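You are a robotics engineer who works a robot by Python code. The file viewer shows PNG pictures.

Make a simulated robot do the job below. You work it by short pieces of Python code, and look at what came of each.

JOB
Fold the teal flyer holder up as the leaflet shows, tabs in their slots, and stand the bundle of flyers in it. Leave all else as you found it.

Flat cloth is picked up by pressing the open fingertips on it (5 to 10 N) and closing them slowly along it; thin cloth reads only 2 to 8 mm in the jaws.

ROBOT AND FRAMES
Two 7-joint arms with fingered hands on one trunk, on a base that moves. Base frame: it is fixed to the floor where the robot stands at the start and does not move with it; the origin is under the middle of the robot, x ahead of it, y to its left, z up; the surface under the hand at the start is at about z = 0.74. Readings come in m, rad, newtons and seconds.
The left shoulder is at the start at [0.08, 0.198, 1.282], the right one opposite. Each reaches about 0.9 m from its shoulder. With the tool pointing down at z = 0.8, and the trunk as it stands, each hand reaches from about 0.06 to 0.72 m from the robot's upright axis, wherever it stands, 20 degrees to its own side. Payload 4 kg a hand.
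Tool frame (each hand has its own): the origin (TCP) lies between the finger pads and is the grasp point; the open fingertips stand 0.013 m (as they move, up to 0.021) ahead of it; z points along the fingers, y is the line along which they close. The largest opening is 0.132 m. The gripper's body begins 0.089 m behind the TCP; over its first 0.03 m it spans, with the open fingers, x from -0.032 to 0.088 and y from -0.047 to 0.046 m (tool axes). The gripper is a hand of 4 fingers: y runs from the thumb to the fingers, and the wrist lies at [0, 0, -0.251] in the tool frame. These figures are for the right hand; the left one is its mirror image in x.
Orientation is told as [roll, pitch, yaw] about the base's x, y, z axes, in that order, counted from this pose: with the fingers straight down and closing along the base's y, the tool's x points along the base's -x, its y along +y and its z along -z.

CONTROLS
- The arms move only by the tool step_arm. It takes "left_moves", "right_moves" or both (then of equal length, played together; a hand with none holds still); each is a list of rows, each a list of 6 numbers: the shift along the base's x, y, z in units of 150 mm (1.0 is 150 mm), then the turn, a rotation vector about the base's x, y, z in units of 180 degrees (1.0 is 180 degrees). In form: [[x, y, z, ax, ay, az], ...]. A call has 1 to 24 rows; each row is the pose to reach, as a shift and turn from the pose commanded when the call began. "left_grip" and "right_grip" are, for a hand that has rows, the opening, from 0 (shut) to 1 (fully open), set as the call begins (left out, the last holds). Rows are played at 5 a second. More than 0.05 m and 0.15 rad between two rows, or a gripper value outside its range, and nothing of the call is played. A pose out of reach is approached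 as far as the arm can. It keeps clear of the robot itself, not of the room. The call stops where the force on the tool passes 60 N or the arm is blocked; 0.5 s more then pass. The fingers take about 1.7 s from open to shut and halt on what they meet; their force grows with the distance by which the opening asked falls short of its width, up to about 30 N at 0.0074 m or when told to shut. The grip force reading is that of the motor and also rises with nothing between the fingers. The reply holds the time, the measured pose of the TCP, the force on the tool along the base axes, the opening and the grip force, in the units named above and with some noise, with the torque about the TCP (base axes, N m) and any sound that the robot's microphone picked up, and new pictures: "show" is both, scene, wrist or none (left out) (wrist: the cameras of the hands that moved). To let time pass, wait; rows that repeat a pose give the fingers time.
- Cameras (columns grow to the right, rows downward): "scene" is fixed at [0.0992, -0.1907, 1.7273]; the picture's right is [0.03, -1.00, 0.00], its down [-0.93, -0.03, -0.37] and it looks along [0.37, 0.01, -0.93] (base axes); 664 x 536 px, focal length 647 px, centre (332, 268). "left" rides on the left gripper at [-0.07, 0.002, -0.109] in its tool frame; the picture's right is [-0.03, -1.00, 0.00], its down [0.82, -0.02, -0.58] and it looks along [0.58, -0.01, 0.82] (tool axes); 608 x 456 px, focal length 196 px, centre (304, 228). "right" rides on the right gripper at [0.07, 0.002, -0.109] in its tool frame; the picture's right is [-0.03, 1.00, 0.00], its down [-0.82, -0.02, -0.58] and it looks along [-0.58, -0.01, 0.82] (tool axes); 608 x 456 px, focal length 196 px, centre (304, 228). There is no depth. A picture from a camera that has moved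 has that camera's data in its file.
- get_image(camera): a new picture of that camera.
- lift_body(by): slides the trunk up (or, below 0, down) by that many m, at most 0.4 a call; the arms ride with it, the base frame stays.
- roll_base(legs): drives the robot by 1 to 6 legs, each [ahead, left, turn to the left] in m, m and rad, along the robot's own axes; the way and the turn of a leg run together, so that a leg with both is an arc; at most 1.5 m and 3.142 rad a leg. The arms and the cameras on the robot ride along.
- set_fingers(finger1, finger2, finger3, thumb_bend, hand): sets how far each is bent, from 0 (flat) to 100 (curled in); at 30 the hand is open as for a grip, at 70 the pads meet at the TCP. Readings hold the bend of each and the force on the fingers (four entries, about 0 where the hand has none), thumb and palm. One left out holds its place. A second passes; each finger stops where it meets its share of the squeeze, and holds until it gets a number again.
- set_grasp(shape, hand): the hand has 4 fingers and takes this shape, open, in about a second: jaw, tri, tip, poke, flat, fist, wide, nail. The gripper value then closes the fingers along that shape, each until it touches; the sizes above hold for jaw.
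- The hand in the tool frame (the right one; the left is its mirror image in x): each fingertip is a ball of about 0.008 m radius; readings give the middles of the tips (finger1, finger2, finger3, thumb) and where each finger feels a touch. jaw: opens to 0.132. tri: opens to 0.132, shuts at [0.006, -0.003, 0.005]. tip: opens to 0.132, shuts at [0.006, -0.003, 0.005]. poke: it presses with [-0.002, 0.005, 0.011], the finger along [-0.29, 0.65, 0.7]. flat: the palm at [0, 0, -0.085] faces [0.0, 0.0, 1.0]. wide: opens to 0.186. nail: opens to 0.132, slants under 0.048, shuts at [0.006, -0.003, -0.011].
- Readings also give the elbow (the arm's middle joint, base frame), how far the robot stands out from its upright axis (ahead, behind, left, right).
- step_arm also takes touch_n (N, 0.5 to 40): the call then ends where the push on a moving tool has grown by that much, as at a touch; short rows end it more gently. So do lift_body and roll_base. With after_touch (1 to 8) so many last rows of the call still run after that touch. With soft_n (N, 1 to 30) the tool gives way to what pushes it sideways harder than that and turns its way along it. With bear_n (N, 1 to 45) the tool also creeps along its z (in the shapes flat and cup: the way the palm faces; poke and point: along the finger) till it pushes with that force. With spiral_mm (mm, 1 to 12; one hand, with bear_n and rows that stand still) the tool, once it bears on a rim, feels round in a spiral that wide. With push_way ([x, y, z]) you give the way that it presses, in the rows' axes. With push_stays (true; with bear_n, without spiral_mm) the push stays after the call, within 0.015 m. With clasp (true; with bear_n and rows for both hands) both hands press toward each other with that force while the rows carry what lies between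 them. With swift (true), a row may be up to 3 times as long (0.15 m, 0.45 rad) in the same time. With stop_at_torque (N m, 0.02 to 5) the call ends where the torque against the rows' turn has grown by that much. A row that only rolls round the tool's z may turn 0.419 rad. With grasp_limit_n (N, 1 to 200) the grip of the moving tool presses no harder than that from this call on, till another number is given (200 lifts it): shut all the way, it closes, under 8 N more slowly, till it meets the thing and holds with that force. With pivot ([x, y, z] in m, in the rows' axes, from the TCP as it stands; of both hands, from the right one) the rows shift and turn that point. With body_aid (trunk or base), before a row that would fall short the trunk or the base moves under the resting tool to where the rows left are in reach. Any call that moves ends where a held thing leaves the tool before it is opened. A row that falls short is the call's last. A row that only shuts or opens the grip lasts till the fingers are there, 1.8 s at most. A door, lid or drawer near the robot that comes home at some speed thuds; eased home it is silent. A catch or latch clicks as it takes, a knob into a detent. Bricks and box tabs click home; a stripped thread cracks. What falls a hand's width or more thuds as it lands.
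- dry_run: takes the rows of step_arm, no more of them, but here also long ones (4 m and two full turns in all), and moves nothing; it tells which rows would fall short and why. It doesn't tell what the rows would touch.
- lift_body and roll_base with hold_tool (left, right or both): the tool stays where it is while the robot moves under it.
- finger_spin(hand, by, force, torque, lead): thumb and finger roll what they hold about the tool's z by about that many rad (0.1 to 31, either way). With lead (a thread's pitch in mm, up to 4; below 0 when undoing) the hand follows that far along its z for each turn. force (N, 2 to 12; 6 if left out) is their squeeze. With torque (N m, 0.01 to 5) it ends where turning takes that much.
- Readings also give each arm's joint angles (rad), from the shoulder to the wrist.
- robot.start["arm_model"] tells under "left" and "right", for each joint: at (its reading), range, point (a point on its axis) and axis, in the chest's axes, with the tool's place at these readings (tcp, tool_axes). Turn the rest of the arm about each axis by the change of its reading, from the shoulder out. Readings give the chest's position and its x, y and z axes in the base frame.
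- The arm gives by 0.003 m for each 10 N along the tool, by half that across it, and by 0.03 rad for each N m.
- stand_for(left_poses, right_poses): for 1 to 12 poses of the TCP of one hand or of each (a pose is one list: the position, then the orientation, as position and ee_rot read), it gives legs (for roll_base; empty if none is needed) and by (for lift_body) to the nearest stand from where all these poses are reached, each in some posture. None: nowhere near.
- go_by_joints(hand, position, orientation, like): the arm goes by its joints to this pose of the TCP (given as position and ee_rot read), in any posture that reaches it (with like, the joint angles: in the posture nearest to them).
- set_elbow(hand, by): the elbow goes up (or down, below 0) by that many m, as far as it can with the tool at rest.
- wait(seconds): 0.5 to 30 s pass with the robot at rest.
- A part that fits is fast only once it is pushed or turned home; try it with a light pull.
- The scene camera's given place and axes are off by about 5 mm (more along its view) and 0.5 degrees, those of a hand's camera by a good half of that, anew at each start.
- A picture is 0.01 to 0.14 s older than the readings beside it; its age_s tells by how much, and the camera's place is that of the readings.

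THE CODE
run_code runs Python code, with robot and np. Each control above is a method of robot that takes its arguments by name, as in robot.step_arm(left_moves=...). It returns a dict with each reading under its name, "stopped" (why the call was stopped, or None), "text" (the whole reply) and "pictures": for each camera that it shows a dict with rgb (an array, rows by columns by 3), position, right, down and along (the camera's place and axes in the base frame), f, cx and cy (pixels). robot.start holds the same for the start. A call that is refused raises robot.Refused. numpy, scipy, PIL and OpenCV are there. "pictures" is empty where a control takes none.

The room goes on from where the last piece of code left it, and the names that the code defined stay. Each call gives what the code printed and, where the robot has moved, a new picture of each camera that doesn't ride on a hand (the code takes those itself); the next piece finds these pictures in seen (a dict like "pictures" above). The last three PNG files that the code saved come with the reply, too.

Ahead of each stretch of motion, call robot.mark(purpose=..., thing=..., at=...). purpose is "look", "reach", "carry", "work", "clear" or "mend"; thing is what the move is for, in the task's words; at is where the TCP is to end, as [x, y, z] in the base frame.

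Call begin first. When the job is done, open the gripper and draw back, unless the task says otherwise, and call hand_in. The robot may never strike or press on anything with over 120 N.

Request:
begin()

```text
The code runs in /workdir/runs/start0.
time: 0.0
left_position: [0.3826, 0.0638, 0.9448]
left_ee_rot: [0.0, 0.001, 0.001]
left_contact_force: [-0.5, -0.6, 0.0]
left_torque: [-0.04, 0.02, -0.03]
left_gripper_width: 0.1319
left_finger_force: 0.1
left_shape: jaw
left_bend: [30.0, 30.0, 30.0, 30.0]
left_finger forces: [0.0, 0.0, 0.0, 0.0, 0.0, 0.1]
left_fingertips: [[-0.0181, 0.0739, 0.0048], [0.0177, 0.074, 0.0043], [0.018, -0.0741, 0.0046], [-0.0182, -0.0741, 0.0046]]
left_joint angles: [-0.415, -0.733, 1.662, 1.134, 1.847, 2.861, -2.45]
left_elbow: [0.1195, 0.1782, 1.0835]
right_position: [0.4469, -0.2843, 0.8761]
right_ee_rot: [-0.002, -0.001, 0.0]
right_contact_force: [0.2, 0.2, 0.0]
right_torque: [-0.04, -0.04, 0.02]
right_gripper_width: 0.1319
right_finger_force: 0.1
right_shape: jaw
right_bend: [30.0, 30.0, 30.0, 30.0]
right_finger forces: [0.1, 0.0, 0.0, 0.1, 0.1, 0.0]
right_fingertips: [[0.018, 0.0729, 0.0051], [-0.0187, 0.0748, 0.0047], [-0.0183, -0.0736, 0.0045], [0.0179, -0.0741, 0.0053]]
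right_joint angles: [0.232, -0.283, 0.984, 1.358, 1.848, 2.859, 0.045]
right_elbow: [0.1639, -0.2201, 1.0156]
trunk travel left (down, up): [-0.691, 0.149]
robot x, y, heading: [-0.0007, 0.0005, 0.001]
stands out: [0.495, 0.275, 0.317, 0.367]
chest position: [0.0007, -0.0012, 1.2821]
chest axes: [[1.0, 0.0, -0.0015], [0.0, 1.0, 0.0004], [0.0015, -0.0004, 1.0]]
at 0 s; pictures: scene
```

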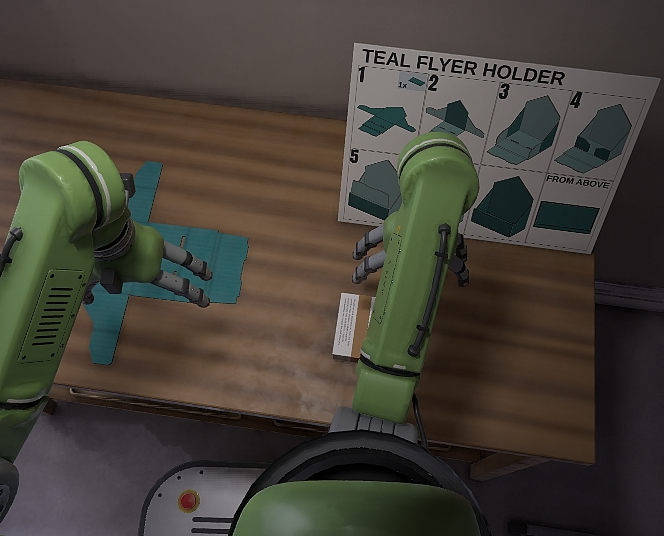

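```python
import numpy as np, cv2
from PIL import Image
print(robot.start.keys())
P={}
for c in ['scene','left','right']:
    r=robot.get_image(camera=c)
    p=r['pictures'][c]; P[c]=p
    print(c,{k:v for k,v in p.items() if k!='rgb'})
def save(name,rgb,box=None,s=1):
    im=Image.fromarray(rgb)
    if box: im=im.crop(box)
    im=im.resize((int(im.width*s),int(im.height*s)),Image.LANCZOS)
    im.save(name)
save('leaf.png',P['scene']['rgb'],(330,30,664,270),4)
save('l.png',P['left']['rgb'],None,2)
save('r.png',P['right']['rgb'],None,2)
print(robot.start['arm_model'])
```

```text
dict_keys(['stopped', 'text', 'time', 'left_position', 'left_ee_rot', 'left_contact_force', 'left_torque', 'left_gripper_width', 'left_finger_force', 'left_shape', 'left_bend', 'left_finger forces', 'left_fingertips', 'left_joint angles', 'left_elbow', 'right_position', 'right_ee_rot', 'right_contact_force', 'right_torque', 'right_gripper_width', 'right_finger_force', 'right_shape', 'right_bend', 'right_finger forces', 'right_fingertips', 'right_joint angles', 'right_elbow', 'trunk travel left (down, up)', 'robot x, y, heading', 'stands out', 'chest position', 'chest axes', 'pictures', 'arm_model'])
scene {'position': array([ 0.0992, -0.1907,  1.7273]), 'right': array([ 0.0309, -0.9995,  0.    ]), 'down': array([-0.928 , -0.0287, -0.3715]), 'along': array([ 0.3713,  0.0115, -0.9284]), 'f': 646.8, 'cx': 332.0, 'cy': 268.0, 'age_s': 0.038}
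left {'position': array([0.4525, 0.066 , 1.0547]), 'right': array([ 2.460e-02, -9.997e-01,  6.000e-04]), 'down': array([-0.8158, -0.0198,  0.578 ]), 'along': array([-0.5778, -0.0148, -0.8161]), 'f': 196.2, 'cx': 304.0, 'cy': 228.0, 'age_s': 0.033}
right {'position': array([ 0.3778, -0.283 ,  0.9833]), 'right': array([2.590e-02, 9.997e-01, 7.000e-04]), 'down': array([ 0.8177, -0.0216,  0.5753]), 'along': array([ 0.5751, -0.0144, -0.8179]), 'f': 196.2, 'cx': 304.0, 'cy': 228.0, 'age_s': 0.014}
{'left': {'at': [-0.41504, -0.73391, 1.66086, 1.13446, 1.84656, 2.86025, -2.45079], 'range': [[-1.8675, 1.8675], [-1.15192, 2.16421], [-0.45379, 1.65806], [0.03491, 2.56563], [-2.86234, 2.86234], [-2.86234, 2.86234], [-3.00197, 3.00197]], 'point': [[0.078, 0.1981, 0.1002], [0.0781, 0.1981, 0.0002], [-0.0246, 0.2434, -0.1247], [0.1182, 0.1805, -0.1965], [0.2125, 0.1389, -0.1821], [0.3798, 0.0652, -0.084], [0.38, 0.0651, -0.154]], 'axis': [[-0.0015, 0.0004, 1.0], [-0.4033, -0.9151, -0.0002], [-0.4033, -0.9151, -0.0002], [-0.4033, -0.9151, -0.0002], [-0.8064, 0.3555, -0.4726], [-0.6687, 0.5522, 0.498], [-0.0027, 0.0007, 1.0]], 'slides': [False, False, False, False, False, False, False], 'tcp': [0.3805, 0.065, -0.3354], 'tool_axes': [[-1.0, 0.0001, -0.0027], [0.0001, 1.0, -0.0007], [0.0027, -0.0007, -1.0]]}, 'right': {'at': [0.23213, -0.28205, 0.98437, 1.35839, 1.84778, 2.85937, 0.04503], 'range': [[-1.8675, 1.8675], [-1.15192, 2.16421], [-0.45379, 1.65806], [0.03491, 2.56563], [-2.86234, 2.86234], [-2.86234, 2.86234], [-3.00197, 3.00197]], 'point': [[0.078, -0.1969, 0.1004], [0.0781, -0.197, 0.0003], [0.0329, -0.1863, -0.161], [0.1654, -0.2176, -0.2657], [0.2657, -0.2413, -0.2514], [0.4437, -0.2834, -0.1535], [0.4439, -0.2834, -0.2235]], 'axis': [[0.0015, -0.0004, -1.0], [-0.23, -0.9732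, 0.0001], [-0.23, -0.9732, 0.0001], [-0.23, -0.9732, 0.0001], [0.858, -0.2027, 0.472], [0.8662, 0.0386, -0.4982], [0.0022, -0.0003, -1.0]], 'slides': [False, False, False, False, False, False, False], 'tcp': [0.4443, -0.2835, -0.4048], 'tool_axes': [[-1.0, 0.0002, -0.0022], [0.0002, 1.0, -0.0003], [0.0022, -0.0003, -1.0]]}}
at 0 s; pictures: leaf.png, l.png, r.png
```

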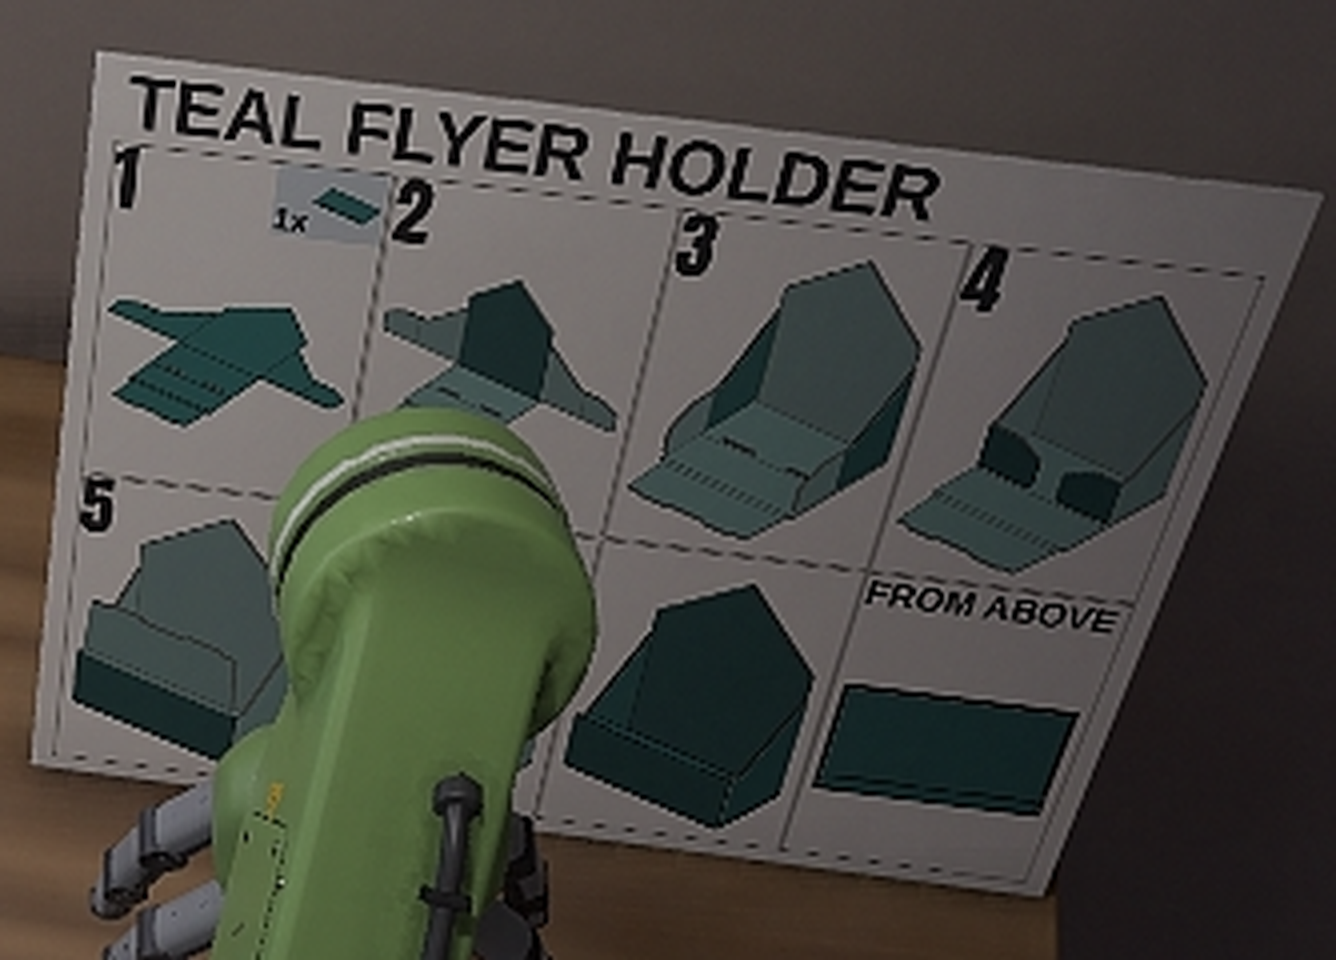

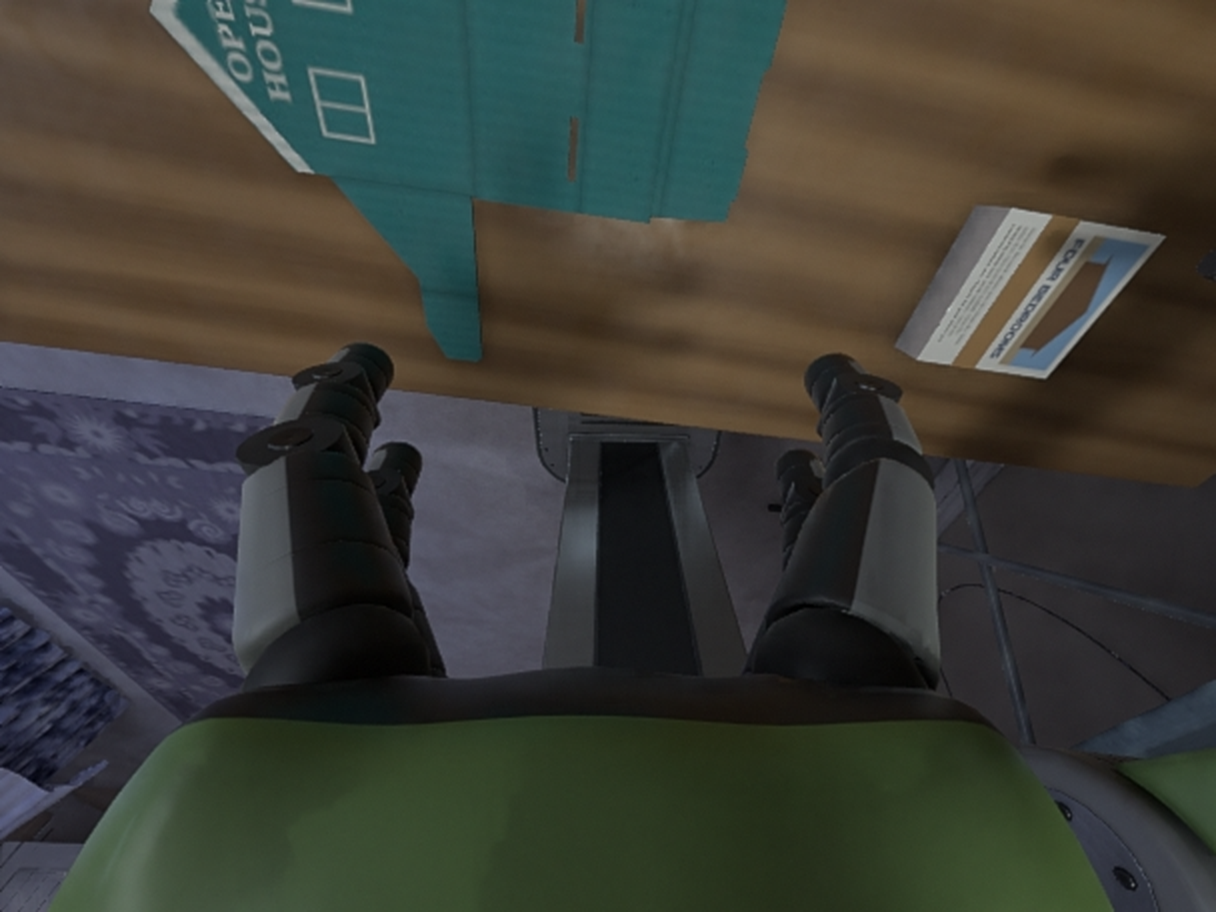

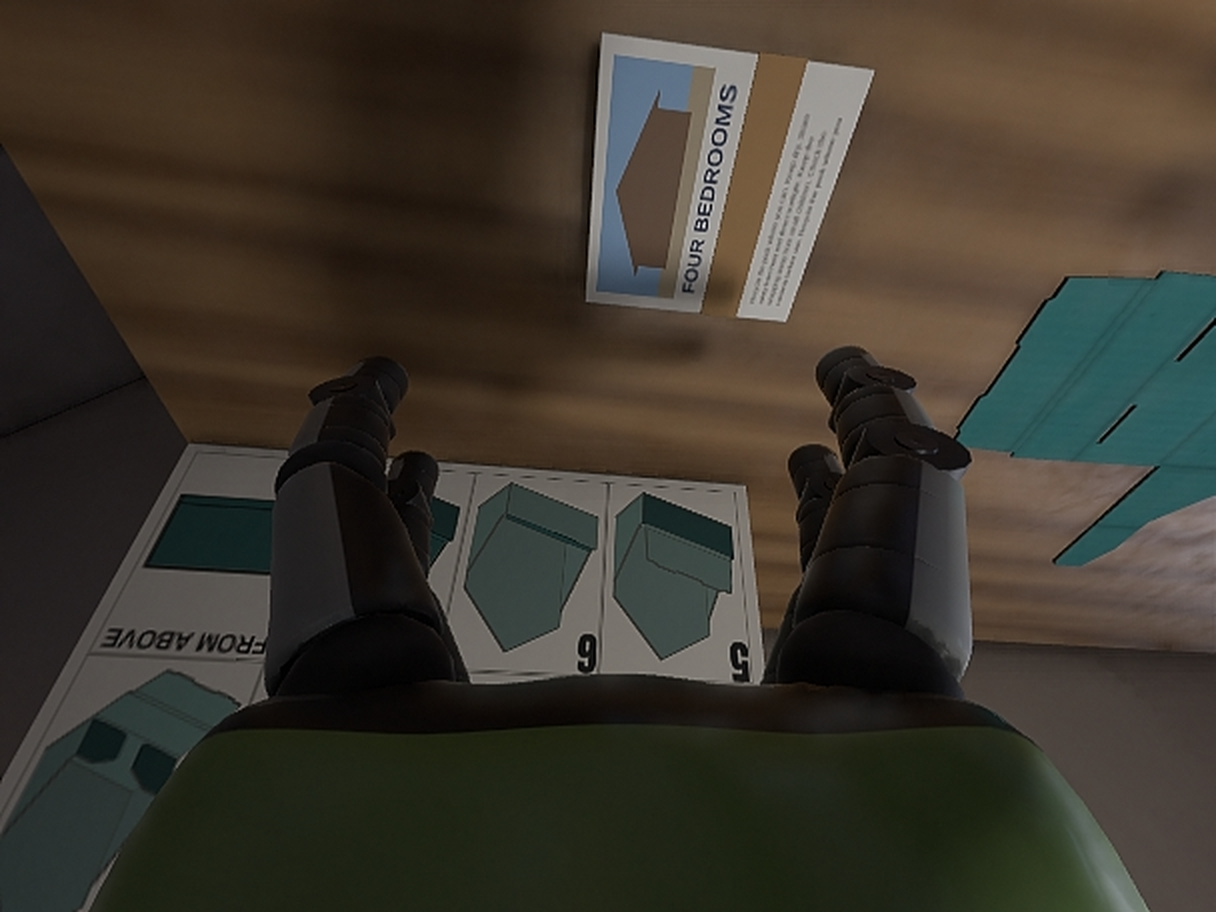

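```python
def grab(c,n=6):
    acc=None
    for i in range(n):
        p=robot.get_image(camera=c)['pictures'][c]
        acc=p['rgb'].astype(float) if acc is None else acc+p['rgb']
    p=dict(p); p['rgb']=(acc/n).astype(np.uint8); return p
def proj(p,X):
    X=np.asarray(X,float)-p['position']
    z=X@p['along']
    return np.stack([p['cx']+p['f']*(X@p['right'])/z,p['cy']+p['f']*(X@p['down'])/z],-1)
def ray(p,u,v):
    d=p['along']+p['right']*(u-p['cx'])/p['f']+p['down']*(v-p['cy'])/p['f']
    return d/np.linalg.norm(d)
def onz(p,u,v,z):
    d=ray(p,u,v); return p['position']+d*(z-p['position'][2])/d[2]
def gam(rgb,g=0.6):
    return (255*(rgb/255.)**g).astype(np.uint8)
def rect(p,z,x0,x1,y0,y1,res=0.0005,grid=0.05,g=0.7):
    # rows: x from x1 down to x0 ; cols: y from y1 to y0
    xs=np.arange(x1,x0,-res); ys=np.arange(y1,y0,-res)
    X,Y=np.meshgrid(xs,ys,indexing='ij')
    uv=proj(p,np.stack([X,Y,np.full_like(X,z)],-1)).astype(np.float32)
    im=cv2.remap(p['rgb'],uv[...,0]-0.5,uv[...,1]-0.5,cv2.INTER_CUBIC)
    im=gam(im,g).copy()
    if grid:
        for x in np.arange(np.ceil(x0/grid)*grid,x1,grid):
            r=int(round((x1-x)/res)); cv2.line(im,(0,r),(12,r),(255,255,0),1); cv2.putText(im,'%.2f'%x,(14,r+4),0,0.4,(255,255,0),1)
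            for y in np.arange(np.ceil(y0/grid)*grid,y1,grid):
                c=int(round((y1-y)/res)); cv2.drawMarker(im,(c,r),(255,255,0),cv2.MARKER_CROSS,5,1)
        for y in np.arange(np.ceil(y0/grid)*grid,y1,grid):
            c=int(round((y1-y)/res)); cv2.putText(im,'%.2f'%y,(c-14,12),0,0.4,(255,255,0),1)
    return im
for c in P: P[c]=grab(c)
P0=dict(P)
for c in P:
    Image.fromarray(rect(P[c],0.74,0.2,0.72,-0.35,0.35,0.0006)).save(c+'_rect.png')
```

```text
at 0 s; pictures: scene_rect.png, left_rect.png, right_rect.png
```

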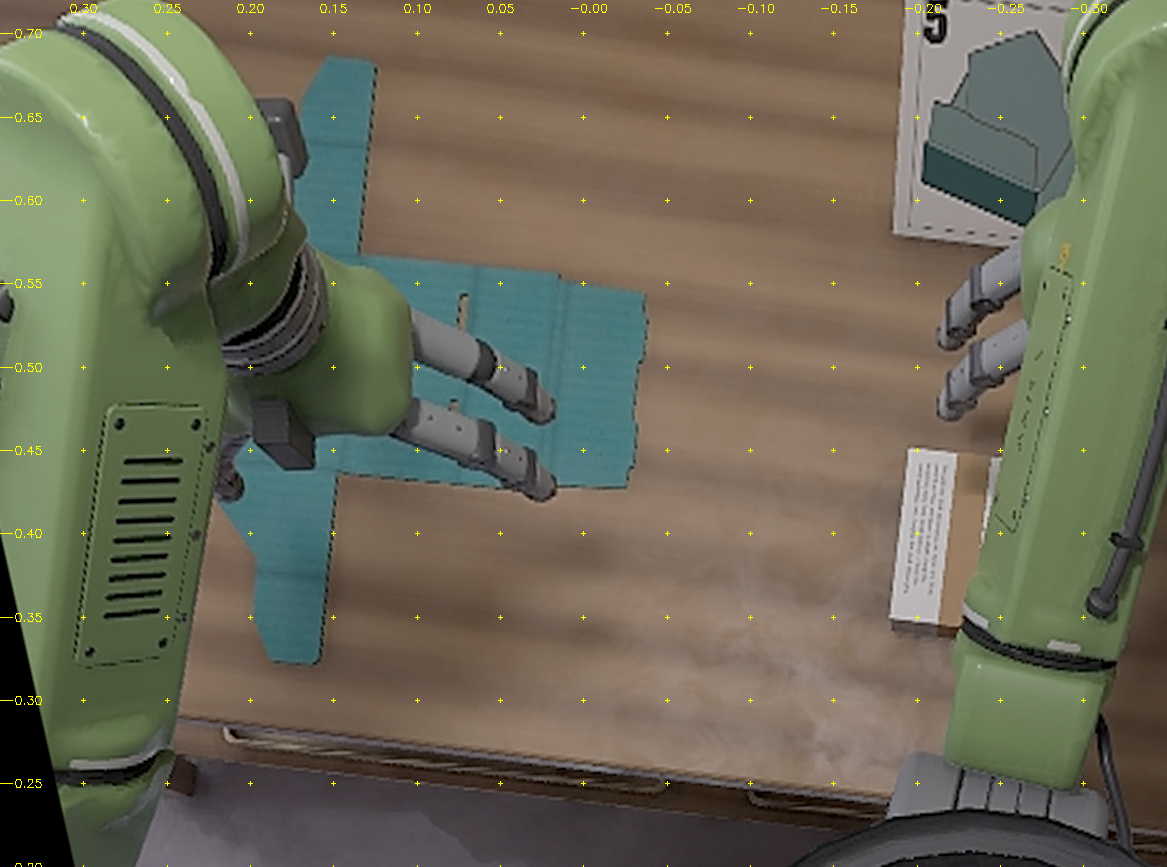

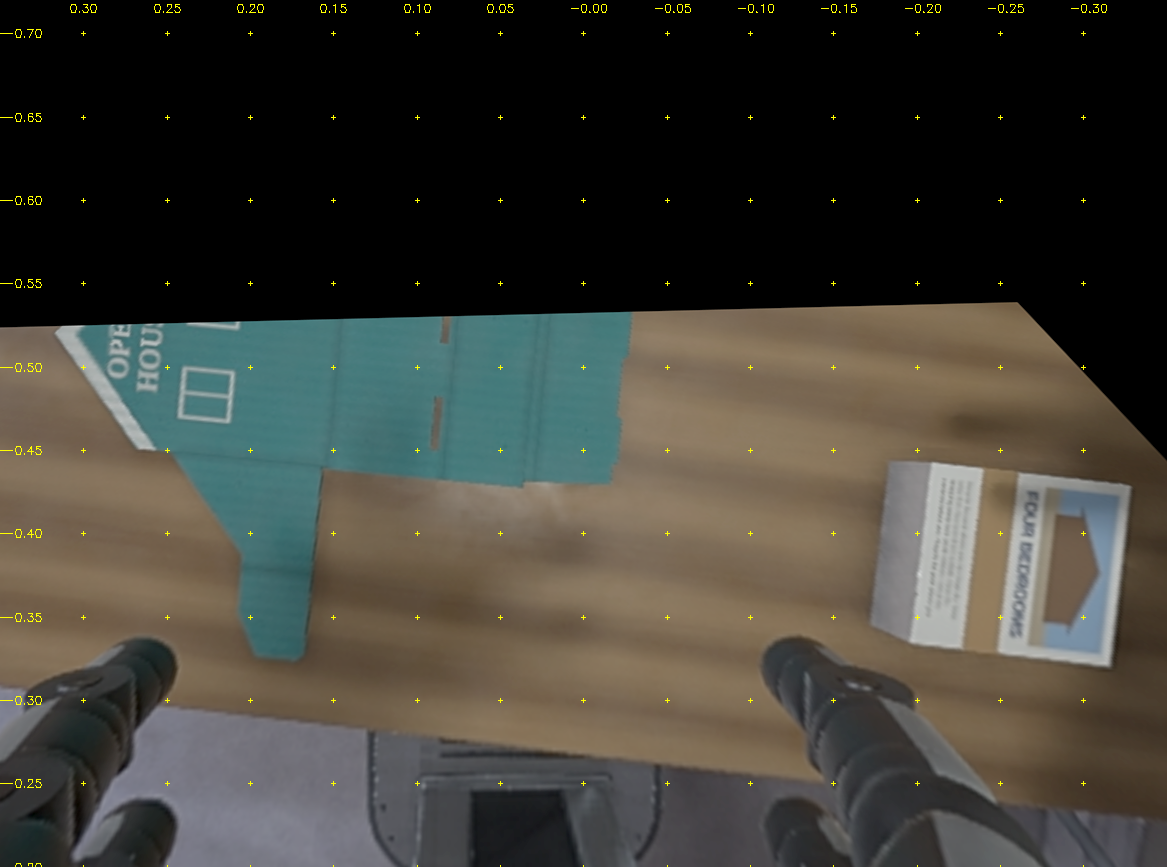

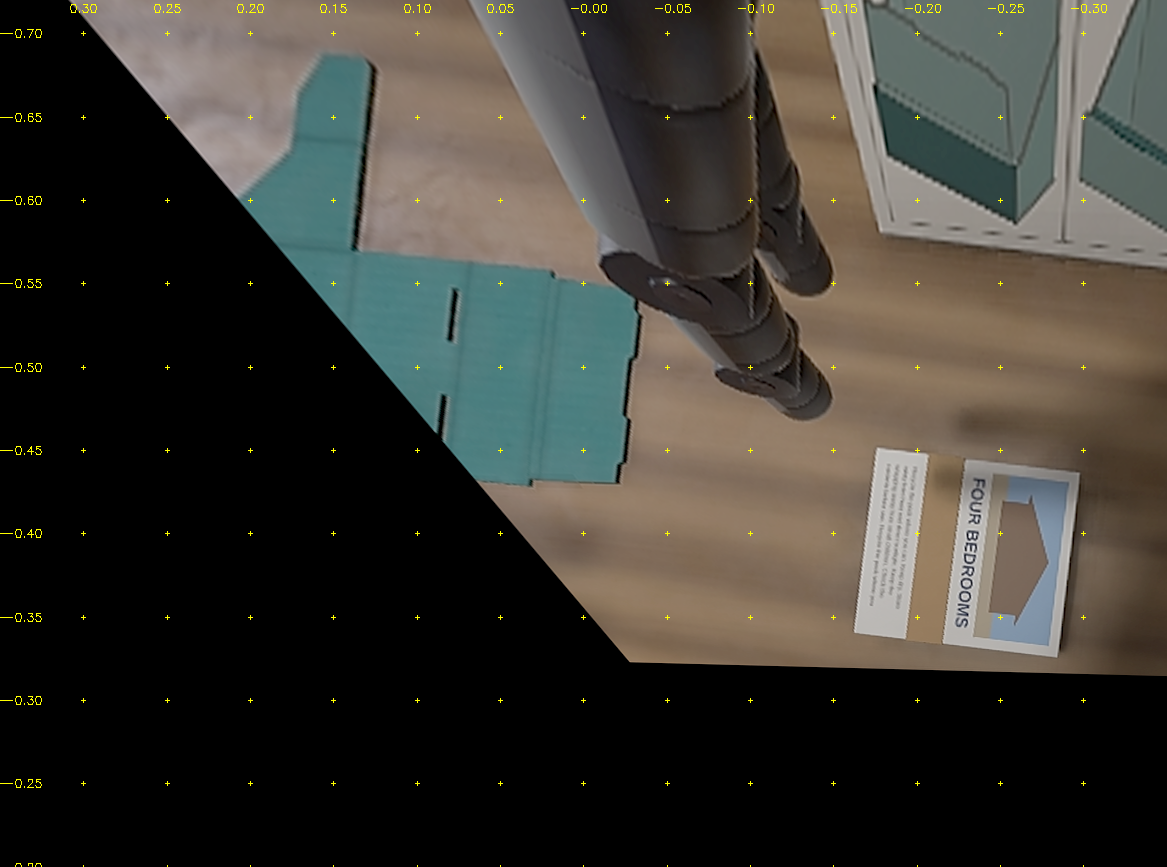

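```python
ps=grab('scene',16); pr=grab('right',16); pl=grab('left',16)
P0={'scene':ps,'right':pr,'left':pl}
src=np.float32([[330+97/4,30+52/4],[330+1325/4,30+192/4],[330+1045/4,30+895/4],[330+31/4,30+762/4]])
W,H=1600,1130
M=cv2.getPerspectiveTransform(src,np.float32([[0,0],[W,0],[W,H],[0,H]]))
Image.fromarray(gam(cv2.warpPerspective(ps['rgb'],M,(W,H),flags=cv2.INTER_CUBIC),0.55)).save('a.png')
im=gam(pr['rgb'],0.55)[::-1,::-1]
save('b.png',im.copy(),(608-400,456-350,608-190,456-220),7)
save('c.png',im.copy(),(608-150,0,608,456-220),5)
```

```text
at 0 s; pictures: a.png, b.png, c.png
```

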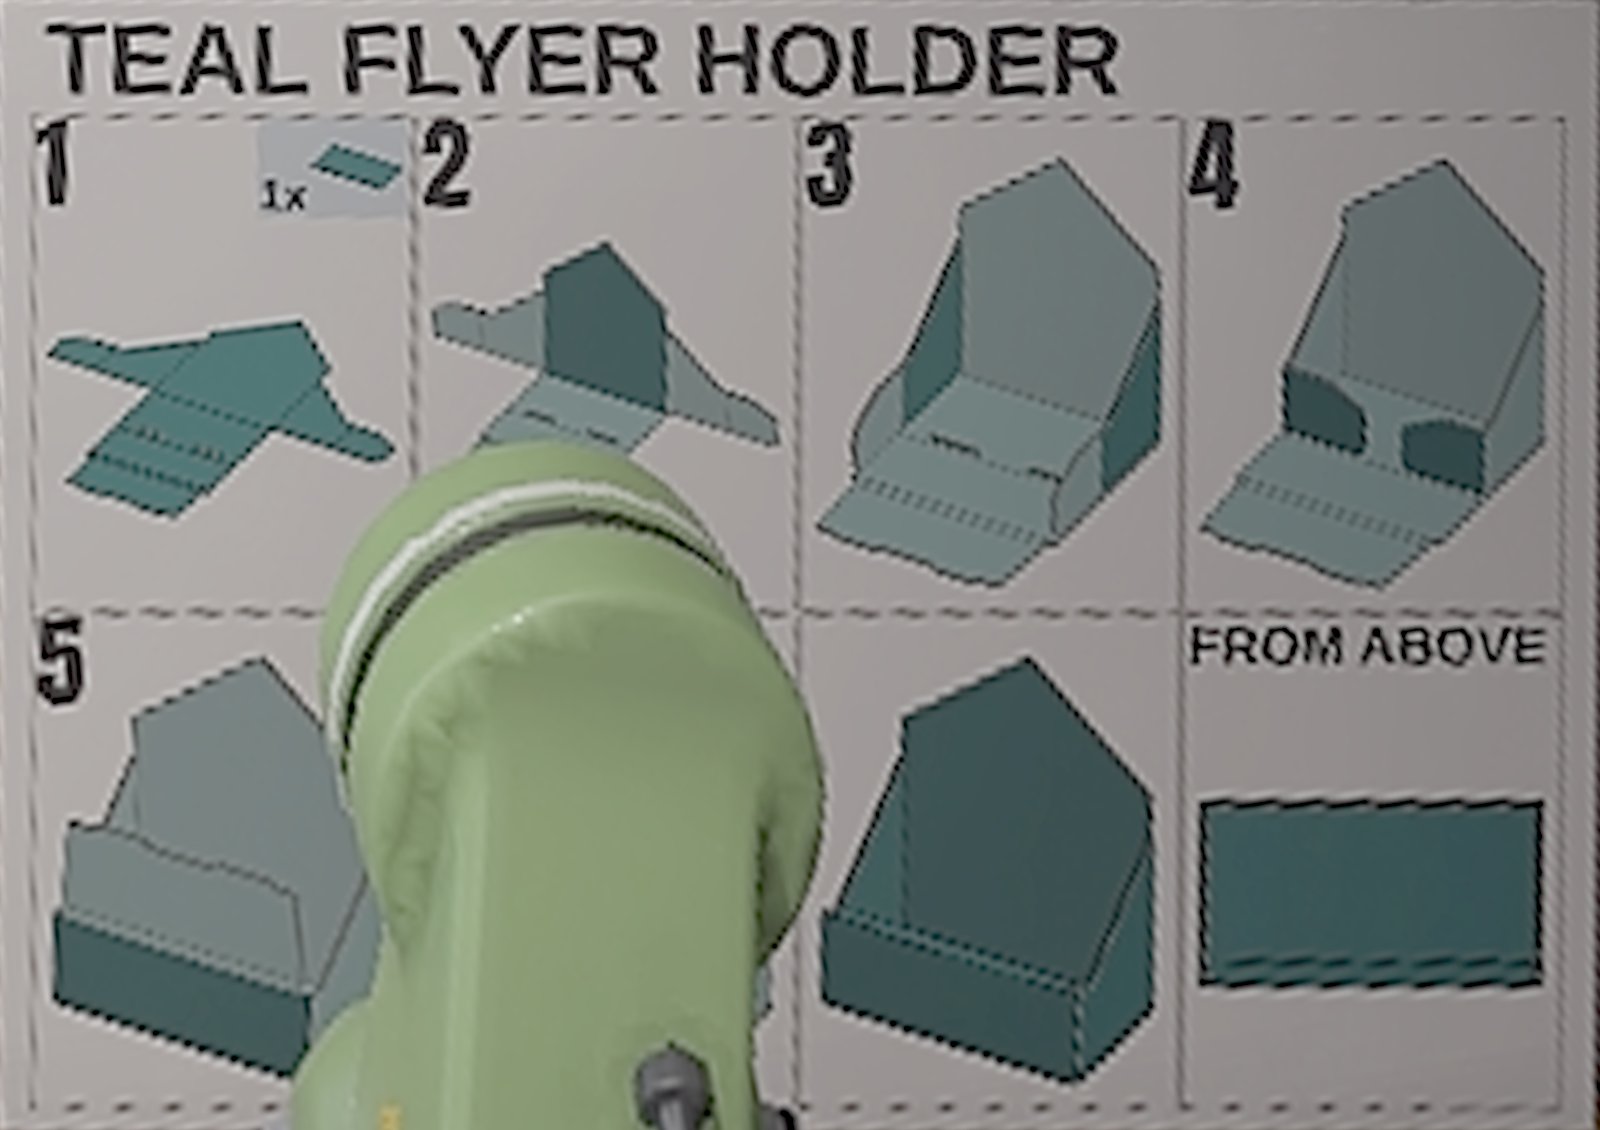

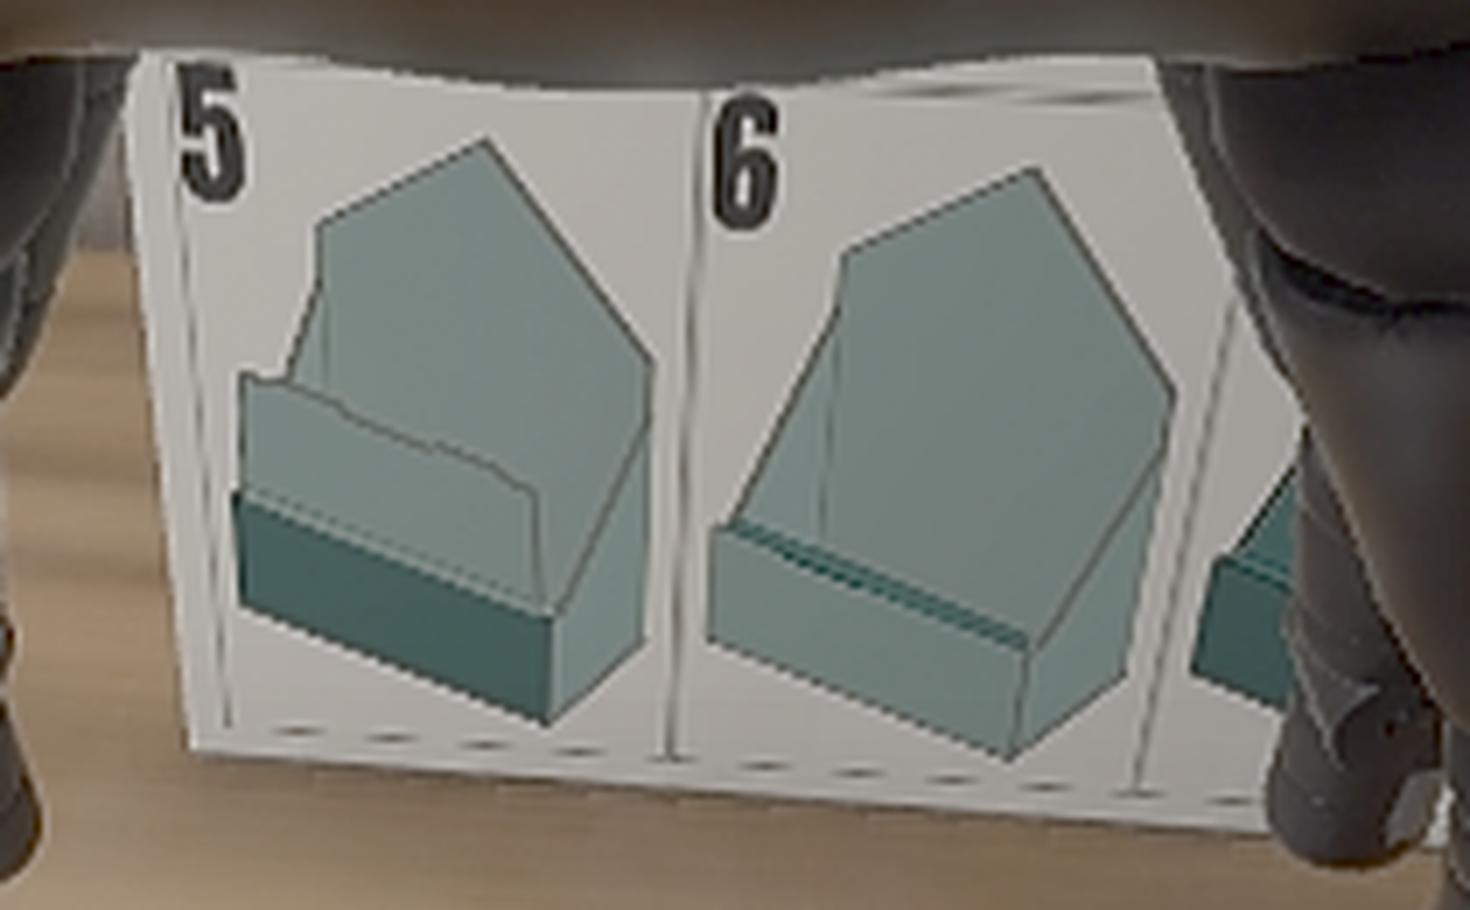

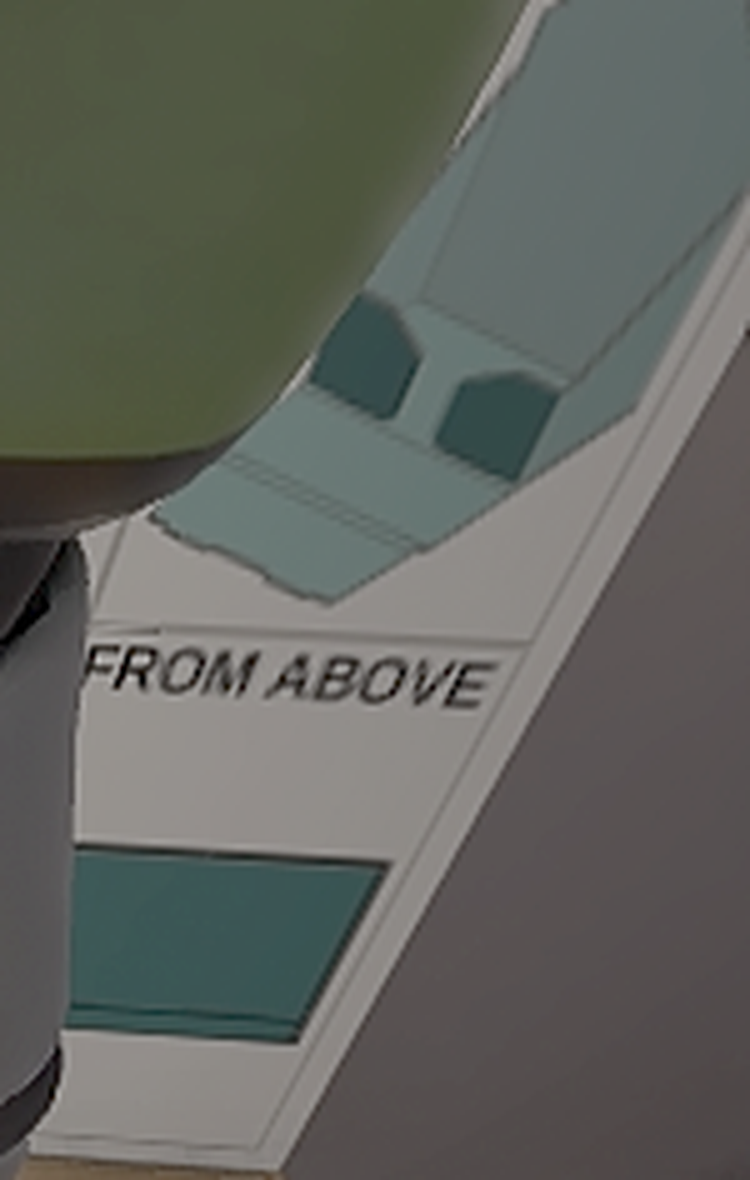

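```python
for c in P0:
    Image.fromarray(rect(P0[c],0.742,0.30,0.70,-0.06,0.33,0.0003,0.02,0.7)).save(c+'_rect.png')
```

```text
at 0 s; pictures: scene_rect.png, right_rect.png, left_rect.png
```

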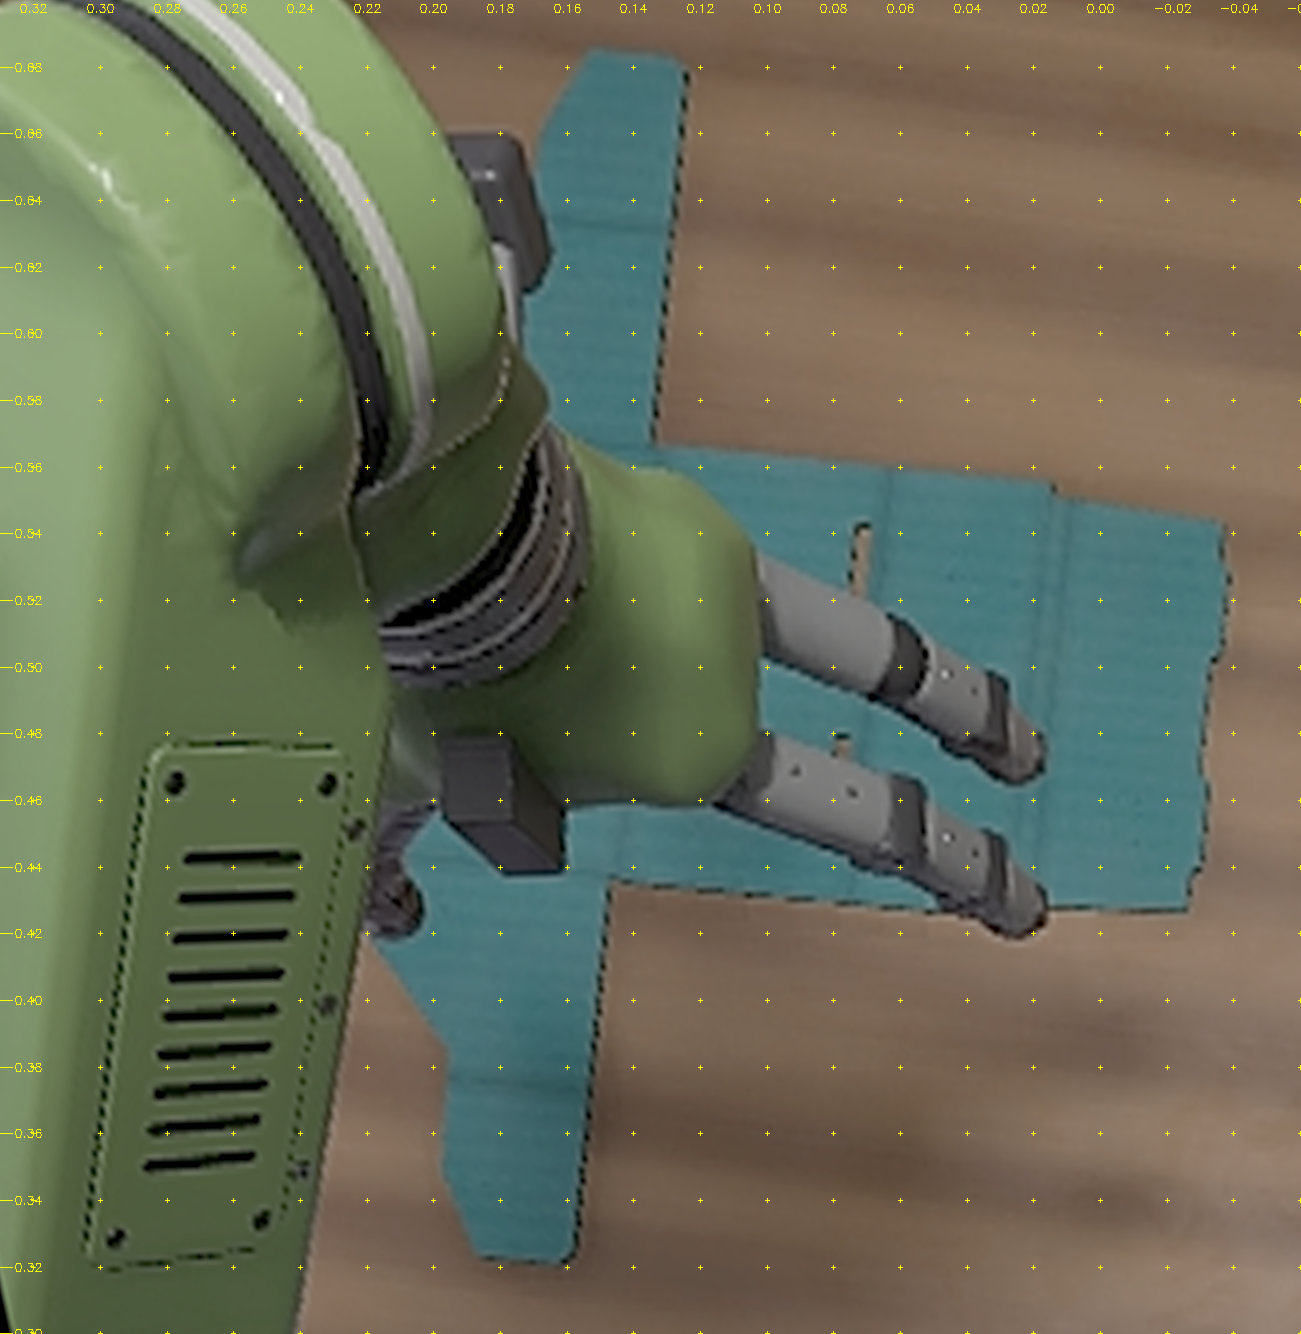

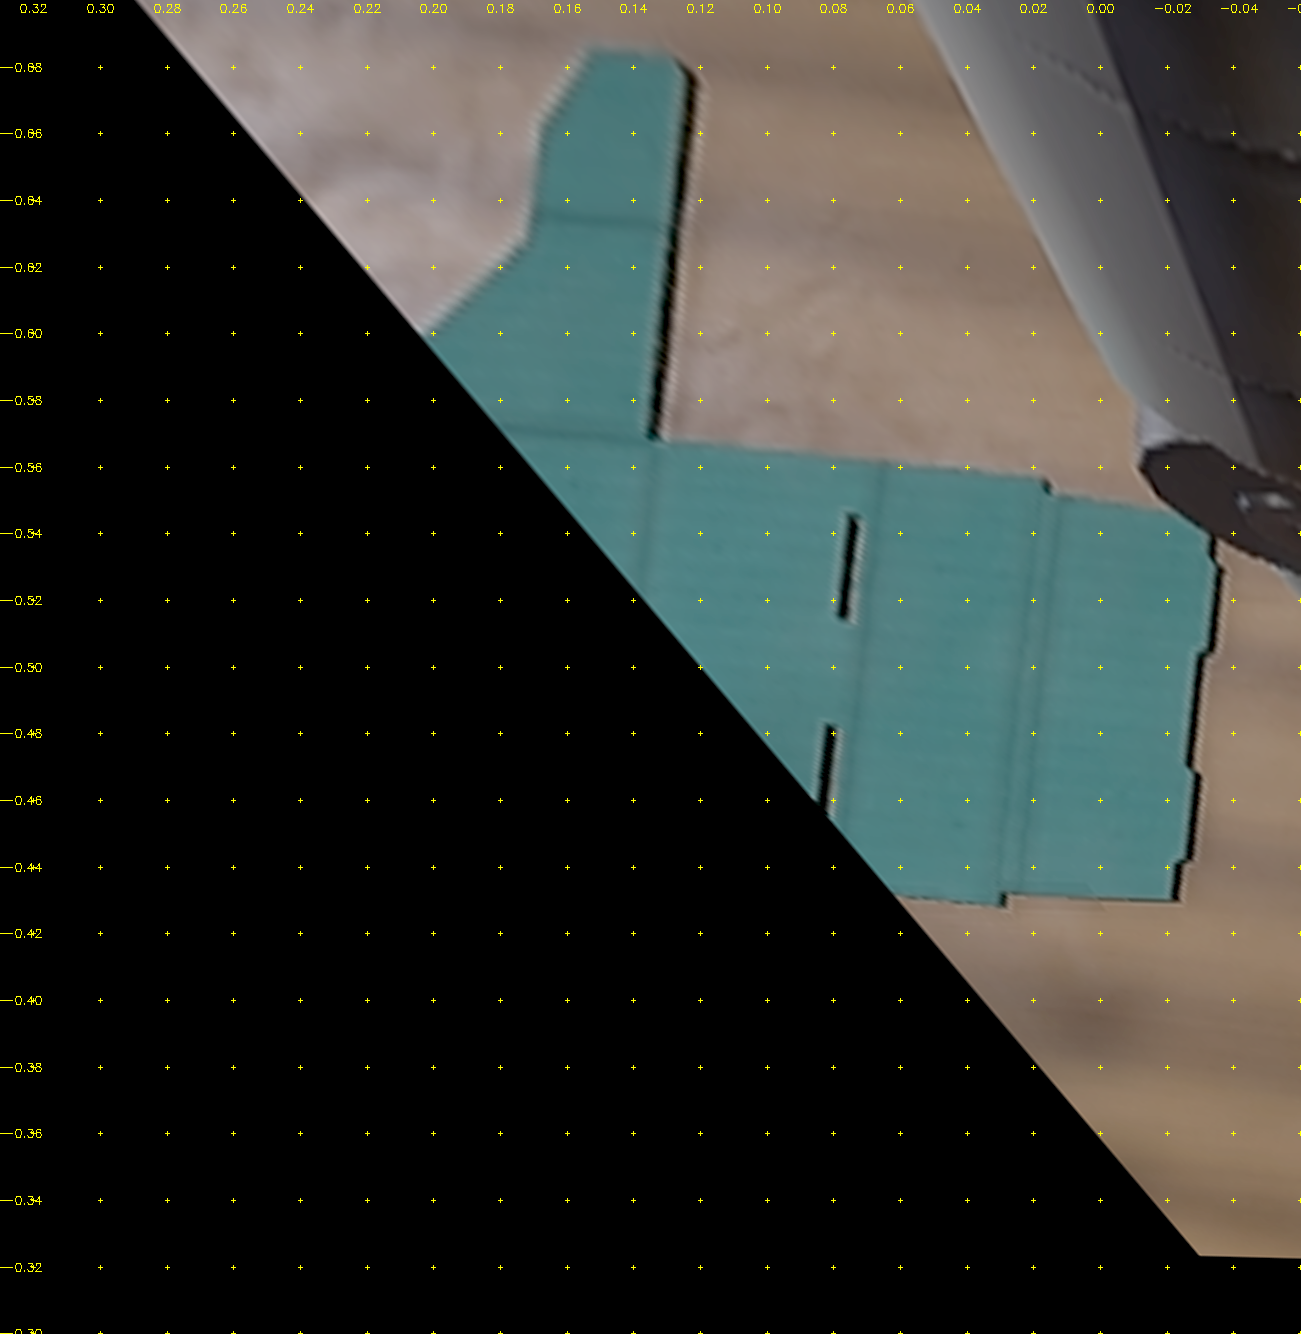

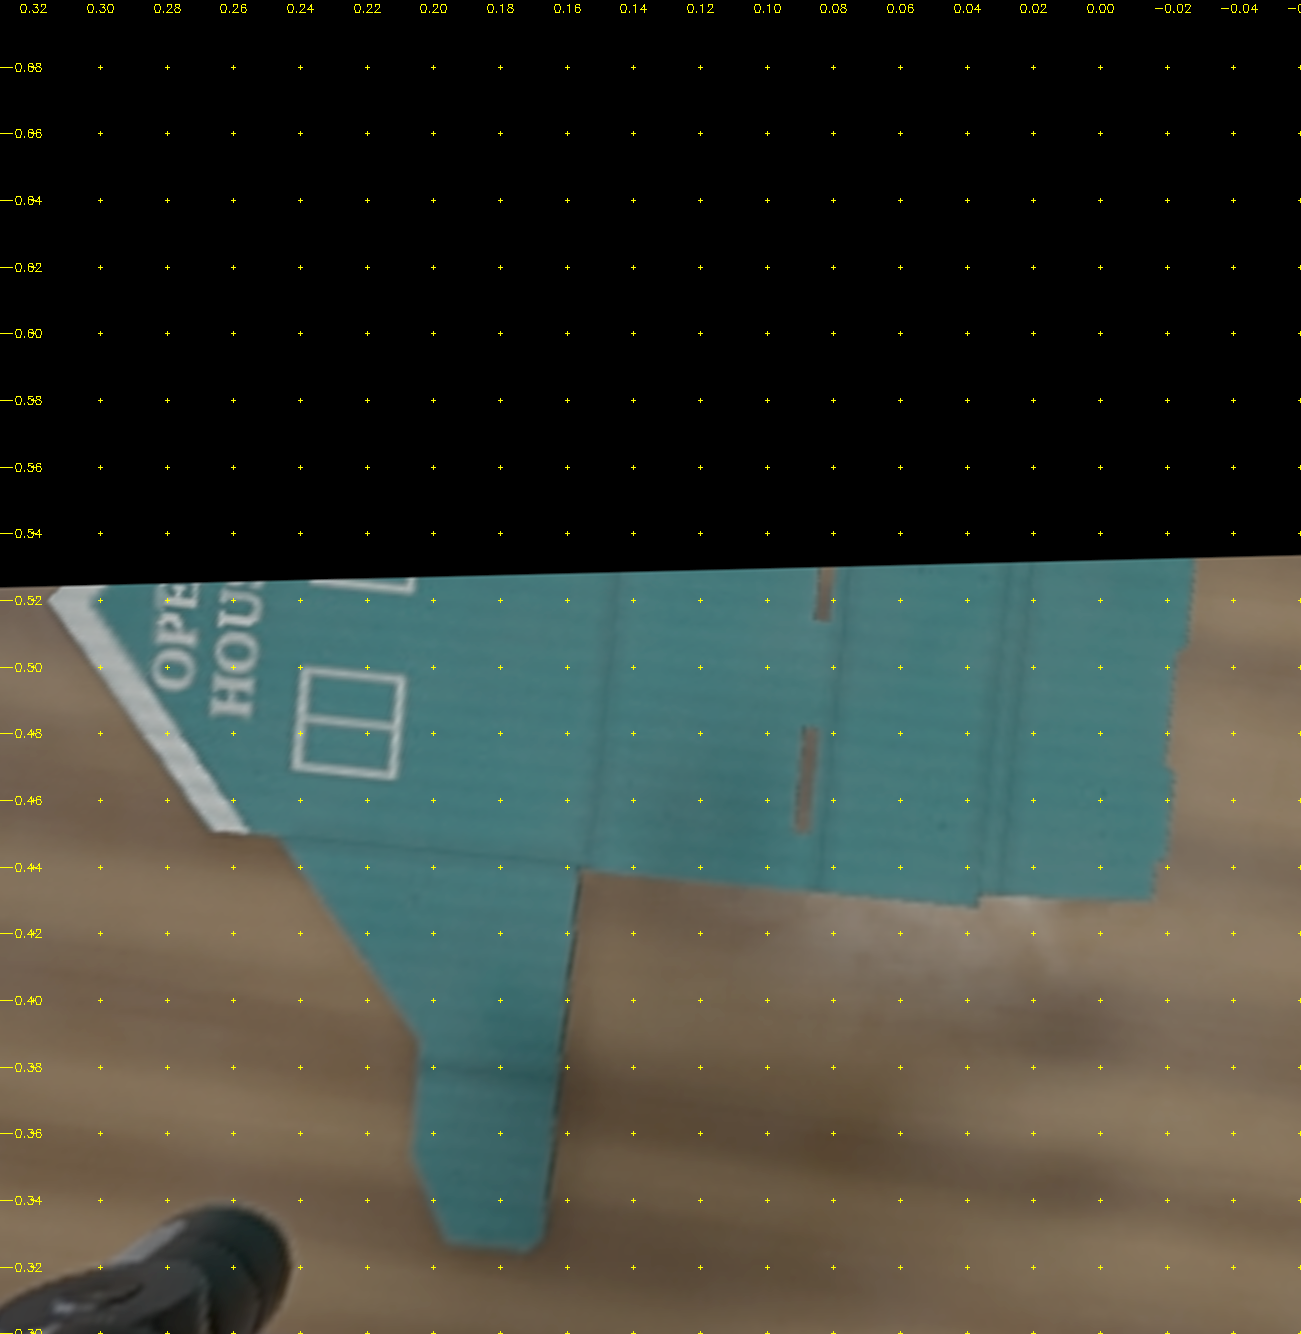

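```python
from scipy.spatial.transform import Rotation as Rot, Slerp
R0=np.diag([-1.,1,-1])
def Rof(rpy): return Rot.from_euler('xyz',rpy).as_matrix()@R0
def rpyof(R): return Rot.from_matrix(R@R0).as_euler('xyz')
def rv(axis,deg): 
    axis=np.asarray(axis,float); return Rot.from_rotvec(axis/np.linalg.norm(axis)*np.radians(deg)).as_matrix()
np.set_printoptions(precision=4,suppress=True,linewidth=160)
S=dict(robot.start)
CMD={h:(np.array(S[h+'_position']),Rof(S[h+'_ee_rot'])) for h in ['left','right']}
def meas(h,r=None):
    r=r or S; return np.array(r[h+'_position']),Rof(r[h+'_ee_rot'])
def rows_of(h,poses):
    p0,Rc=CMD[h]
    return [list(map(float,np.r_[(p-p0)/0.15,Rot.from_matrix(R@Rc.T).as_rotvec()/np.pi])) for p,R in poses]
def tri(obs):
    A=np.zeros((3,3));b=np.zeros(3)
    for p,u,v in obs:
        d=ray(p,u,v);M=np.eye(3)-np.outer(d,d);A+=M;b+=M@p['position']
    X=np.linalg.solve(A,b)
    return X,[np.round(proj(p,X)-[u,v],1) for p,u,v in obs]
# flyers' top corners (left cam, right cam)
for l,r in [((1013,207),(786,321)),((1167,235),(586,301)),((1046,379),(602,33)),((917,360),(874,69))]:
    print(tri([(pl,l[0]/2,l[1]/2),(pr,r[0]/2,r[1]/2)]))
print('blank')
for l,r in [((727,220),(1066,277)),((650,222),(1162,271)),((574,117),(1179,360)),((579,42),(1134,405))]:
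    print(tri([(pl,l[0]/2,l[1]/2),(pr,r[0]/2,r[1]/2)]))
yaw=-5.5
A_=rv([0,0,1],yaw)@np.array([0,-1.,0]);B_=rv([0,0,1],yaw)@np.array([1.,0,0]);Z_=np.array([0,0,1.])
O_=np.array([0.504,0.145,0.74])
def W(a,b,z): return O_+a*A_+b*B_+z*Z_
def inB(X): d=np.asarray(X)-O_; return np.stack([d@A_,d@B_,d@Z_],-1)
Rb=rv(Z_,yaw)@R0
RR=rv(B_,45)@Rb
print('right z axis',inB(O_+RR[:,2]))
print(robot.dry_run(right_moves=rows_of('right',[(W(0.045,0,0.05),RR),(W(0.04,0,0.012),RR)]),left_moves=rows_of('left',[(W(-0.16,0,0.06),rv(B_,-15)@Rb),(W(-0.16,0,0.012),rv(B_,-15)@Rb)]))['text'])
```

```text
(array([ 0.4437, -0.1871,  0.7652]), [array([-0.3,  0.3]), array([-0.1,  0.3])])
(array([ 0.4308, -0.2961,  0.7651]), [array([-0.7,  0.6]), array([-0.1,  0.6])])
(array([ 0.3314, -0.284 ,  0.7662]), [array([ 0., -0.]), array([ 0. , -0.2])])
(array([ 0.344 , -0.1752,  0.7652]), [array([ 0., -0.]), array([ 0.1, -0.2])])
blank
(array([ 0.4308, -0.0176,  0.7368]), [array([ 0., -0.]), array([ 0.1, -0.1])])
(array([0.4286, 0.0358, 0.7369]), [array([ 0.1, -0.3]), array([ 0.4, -0.4])])
(array([0.483 , 0.0873, 0.738 ]), [array([ 0.1, -0.5]), array([ 0.4, -0.4])])
(array([0.5159, 0.0836, 0.7372]), [array([ 0.2, -1. ]), array([ 0.5, -0.6])])
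right z axis [-0.7071  0.     -0.7071]
right hand would fall short: row 1, 2 (row 1: joint 5 at its end (1 is at the shoulder); short by 0.132 m and 0.262 rad; another posture of the arm reaches the last pose; with body_aid the robot looks for a place from which the rows are in reach)
left fingertips at the last pose, as now bent (base frame): [[0.544, 0.373, 0.729], [0.508, 0.377, 0.729], [0.494, 0.234, 0.767], [0.53, 0.231, 0.767]]
right fingertips at the last pose, as now bent (base frame): [[0.487, 0.163, 0.801], [0.523, 0.159, 0.801], [0.512, 0.056, 0.696], [0.477, 0.059, 0.696]]
at 0 s; pictures: scene
```

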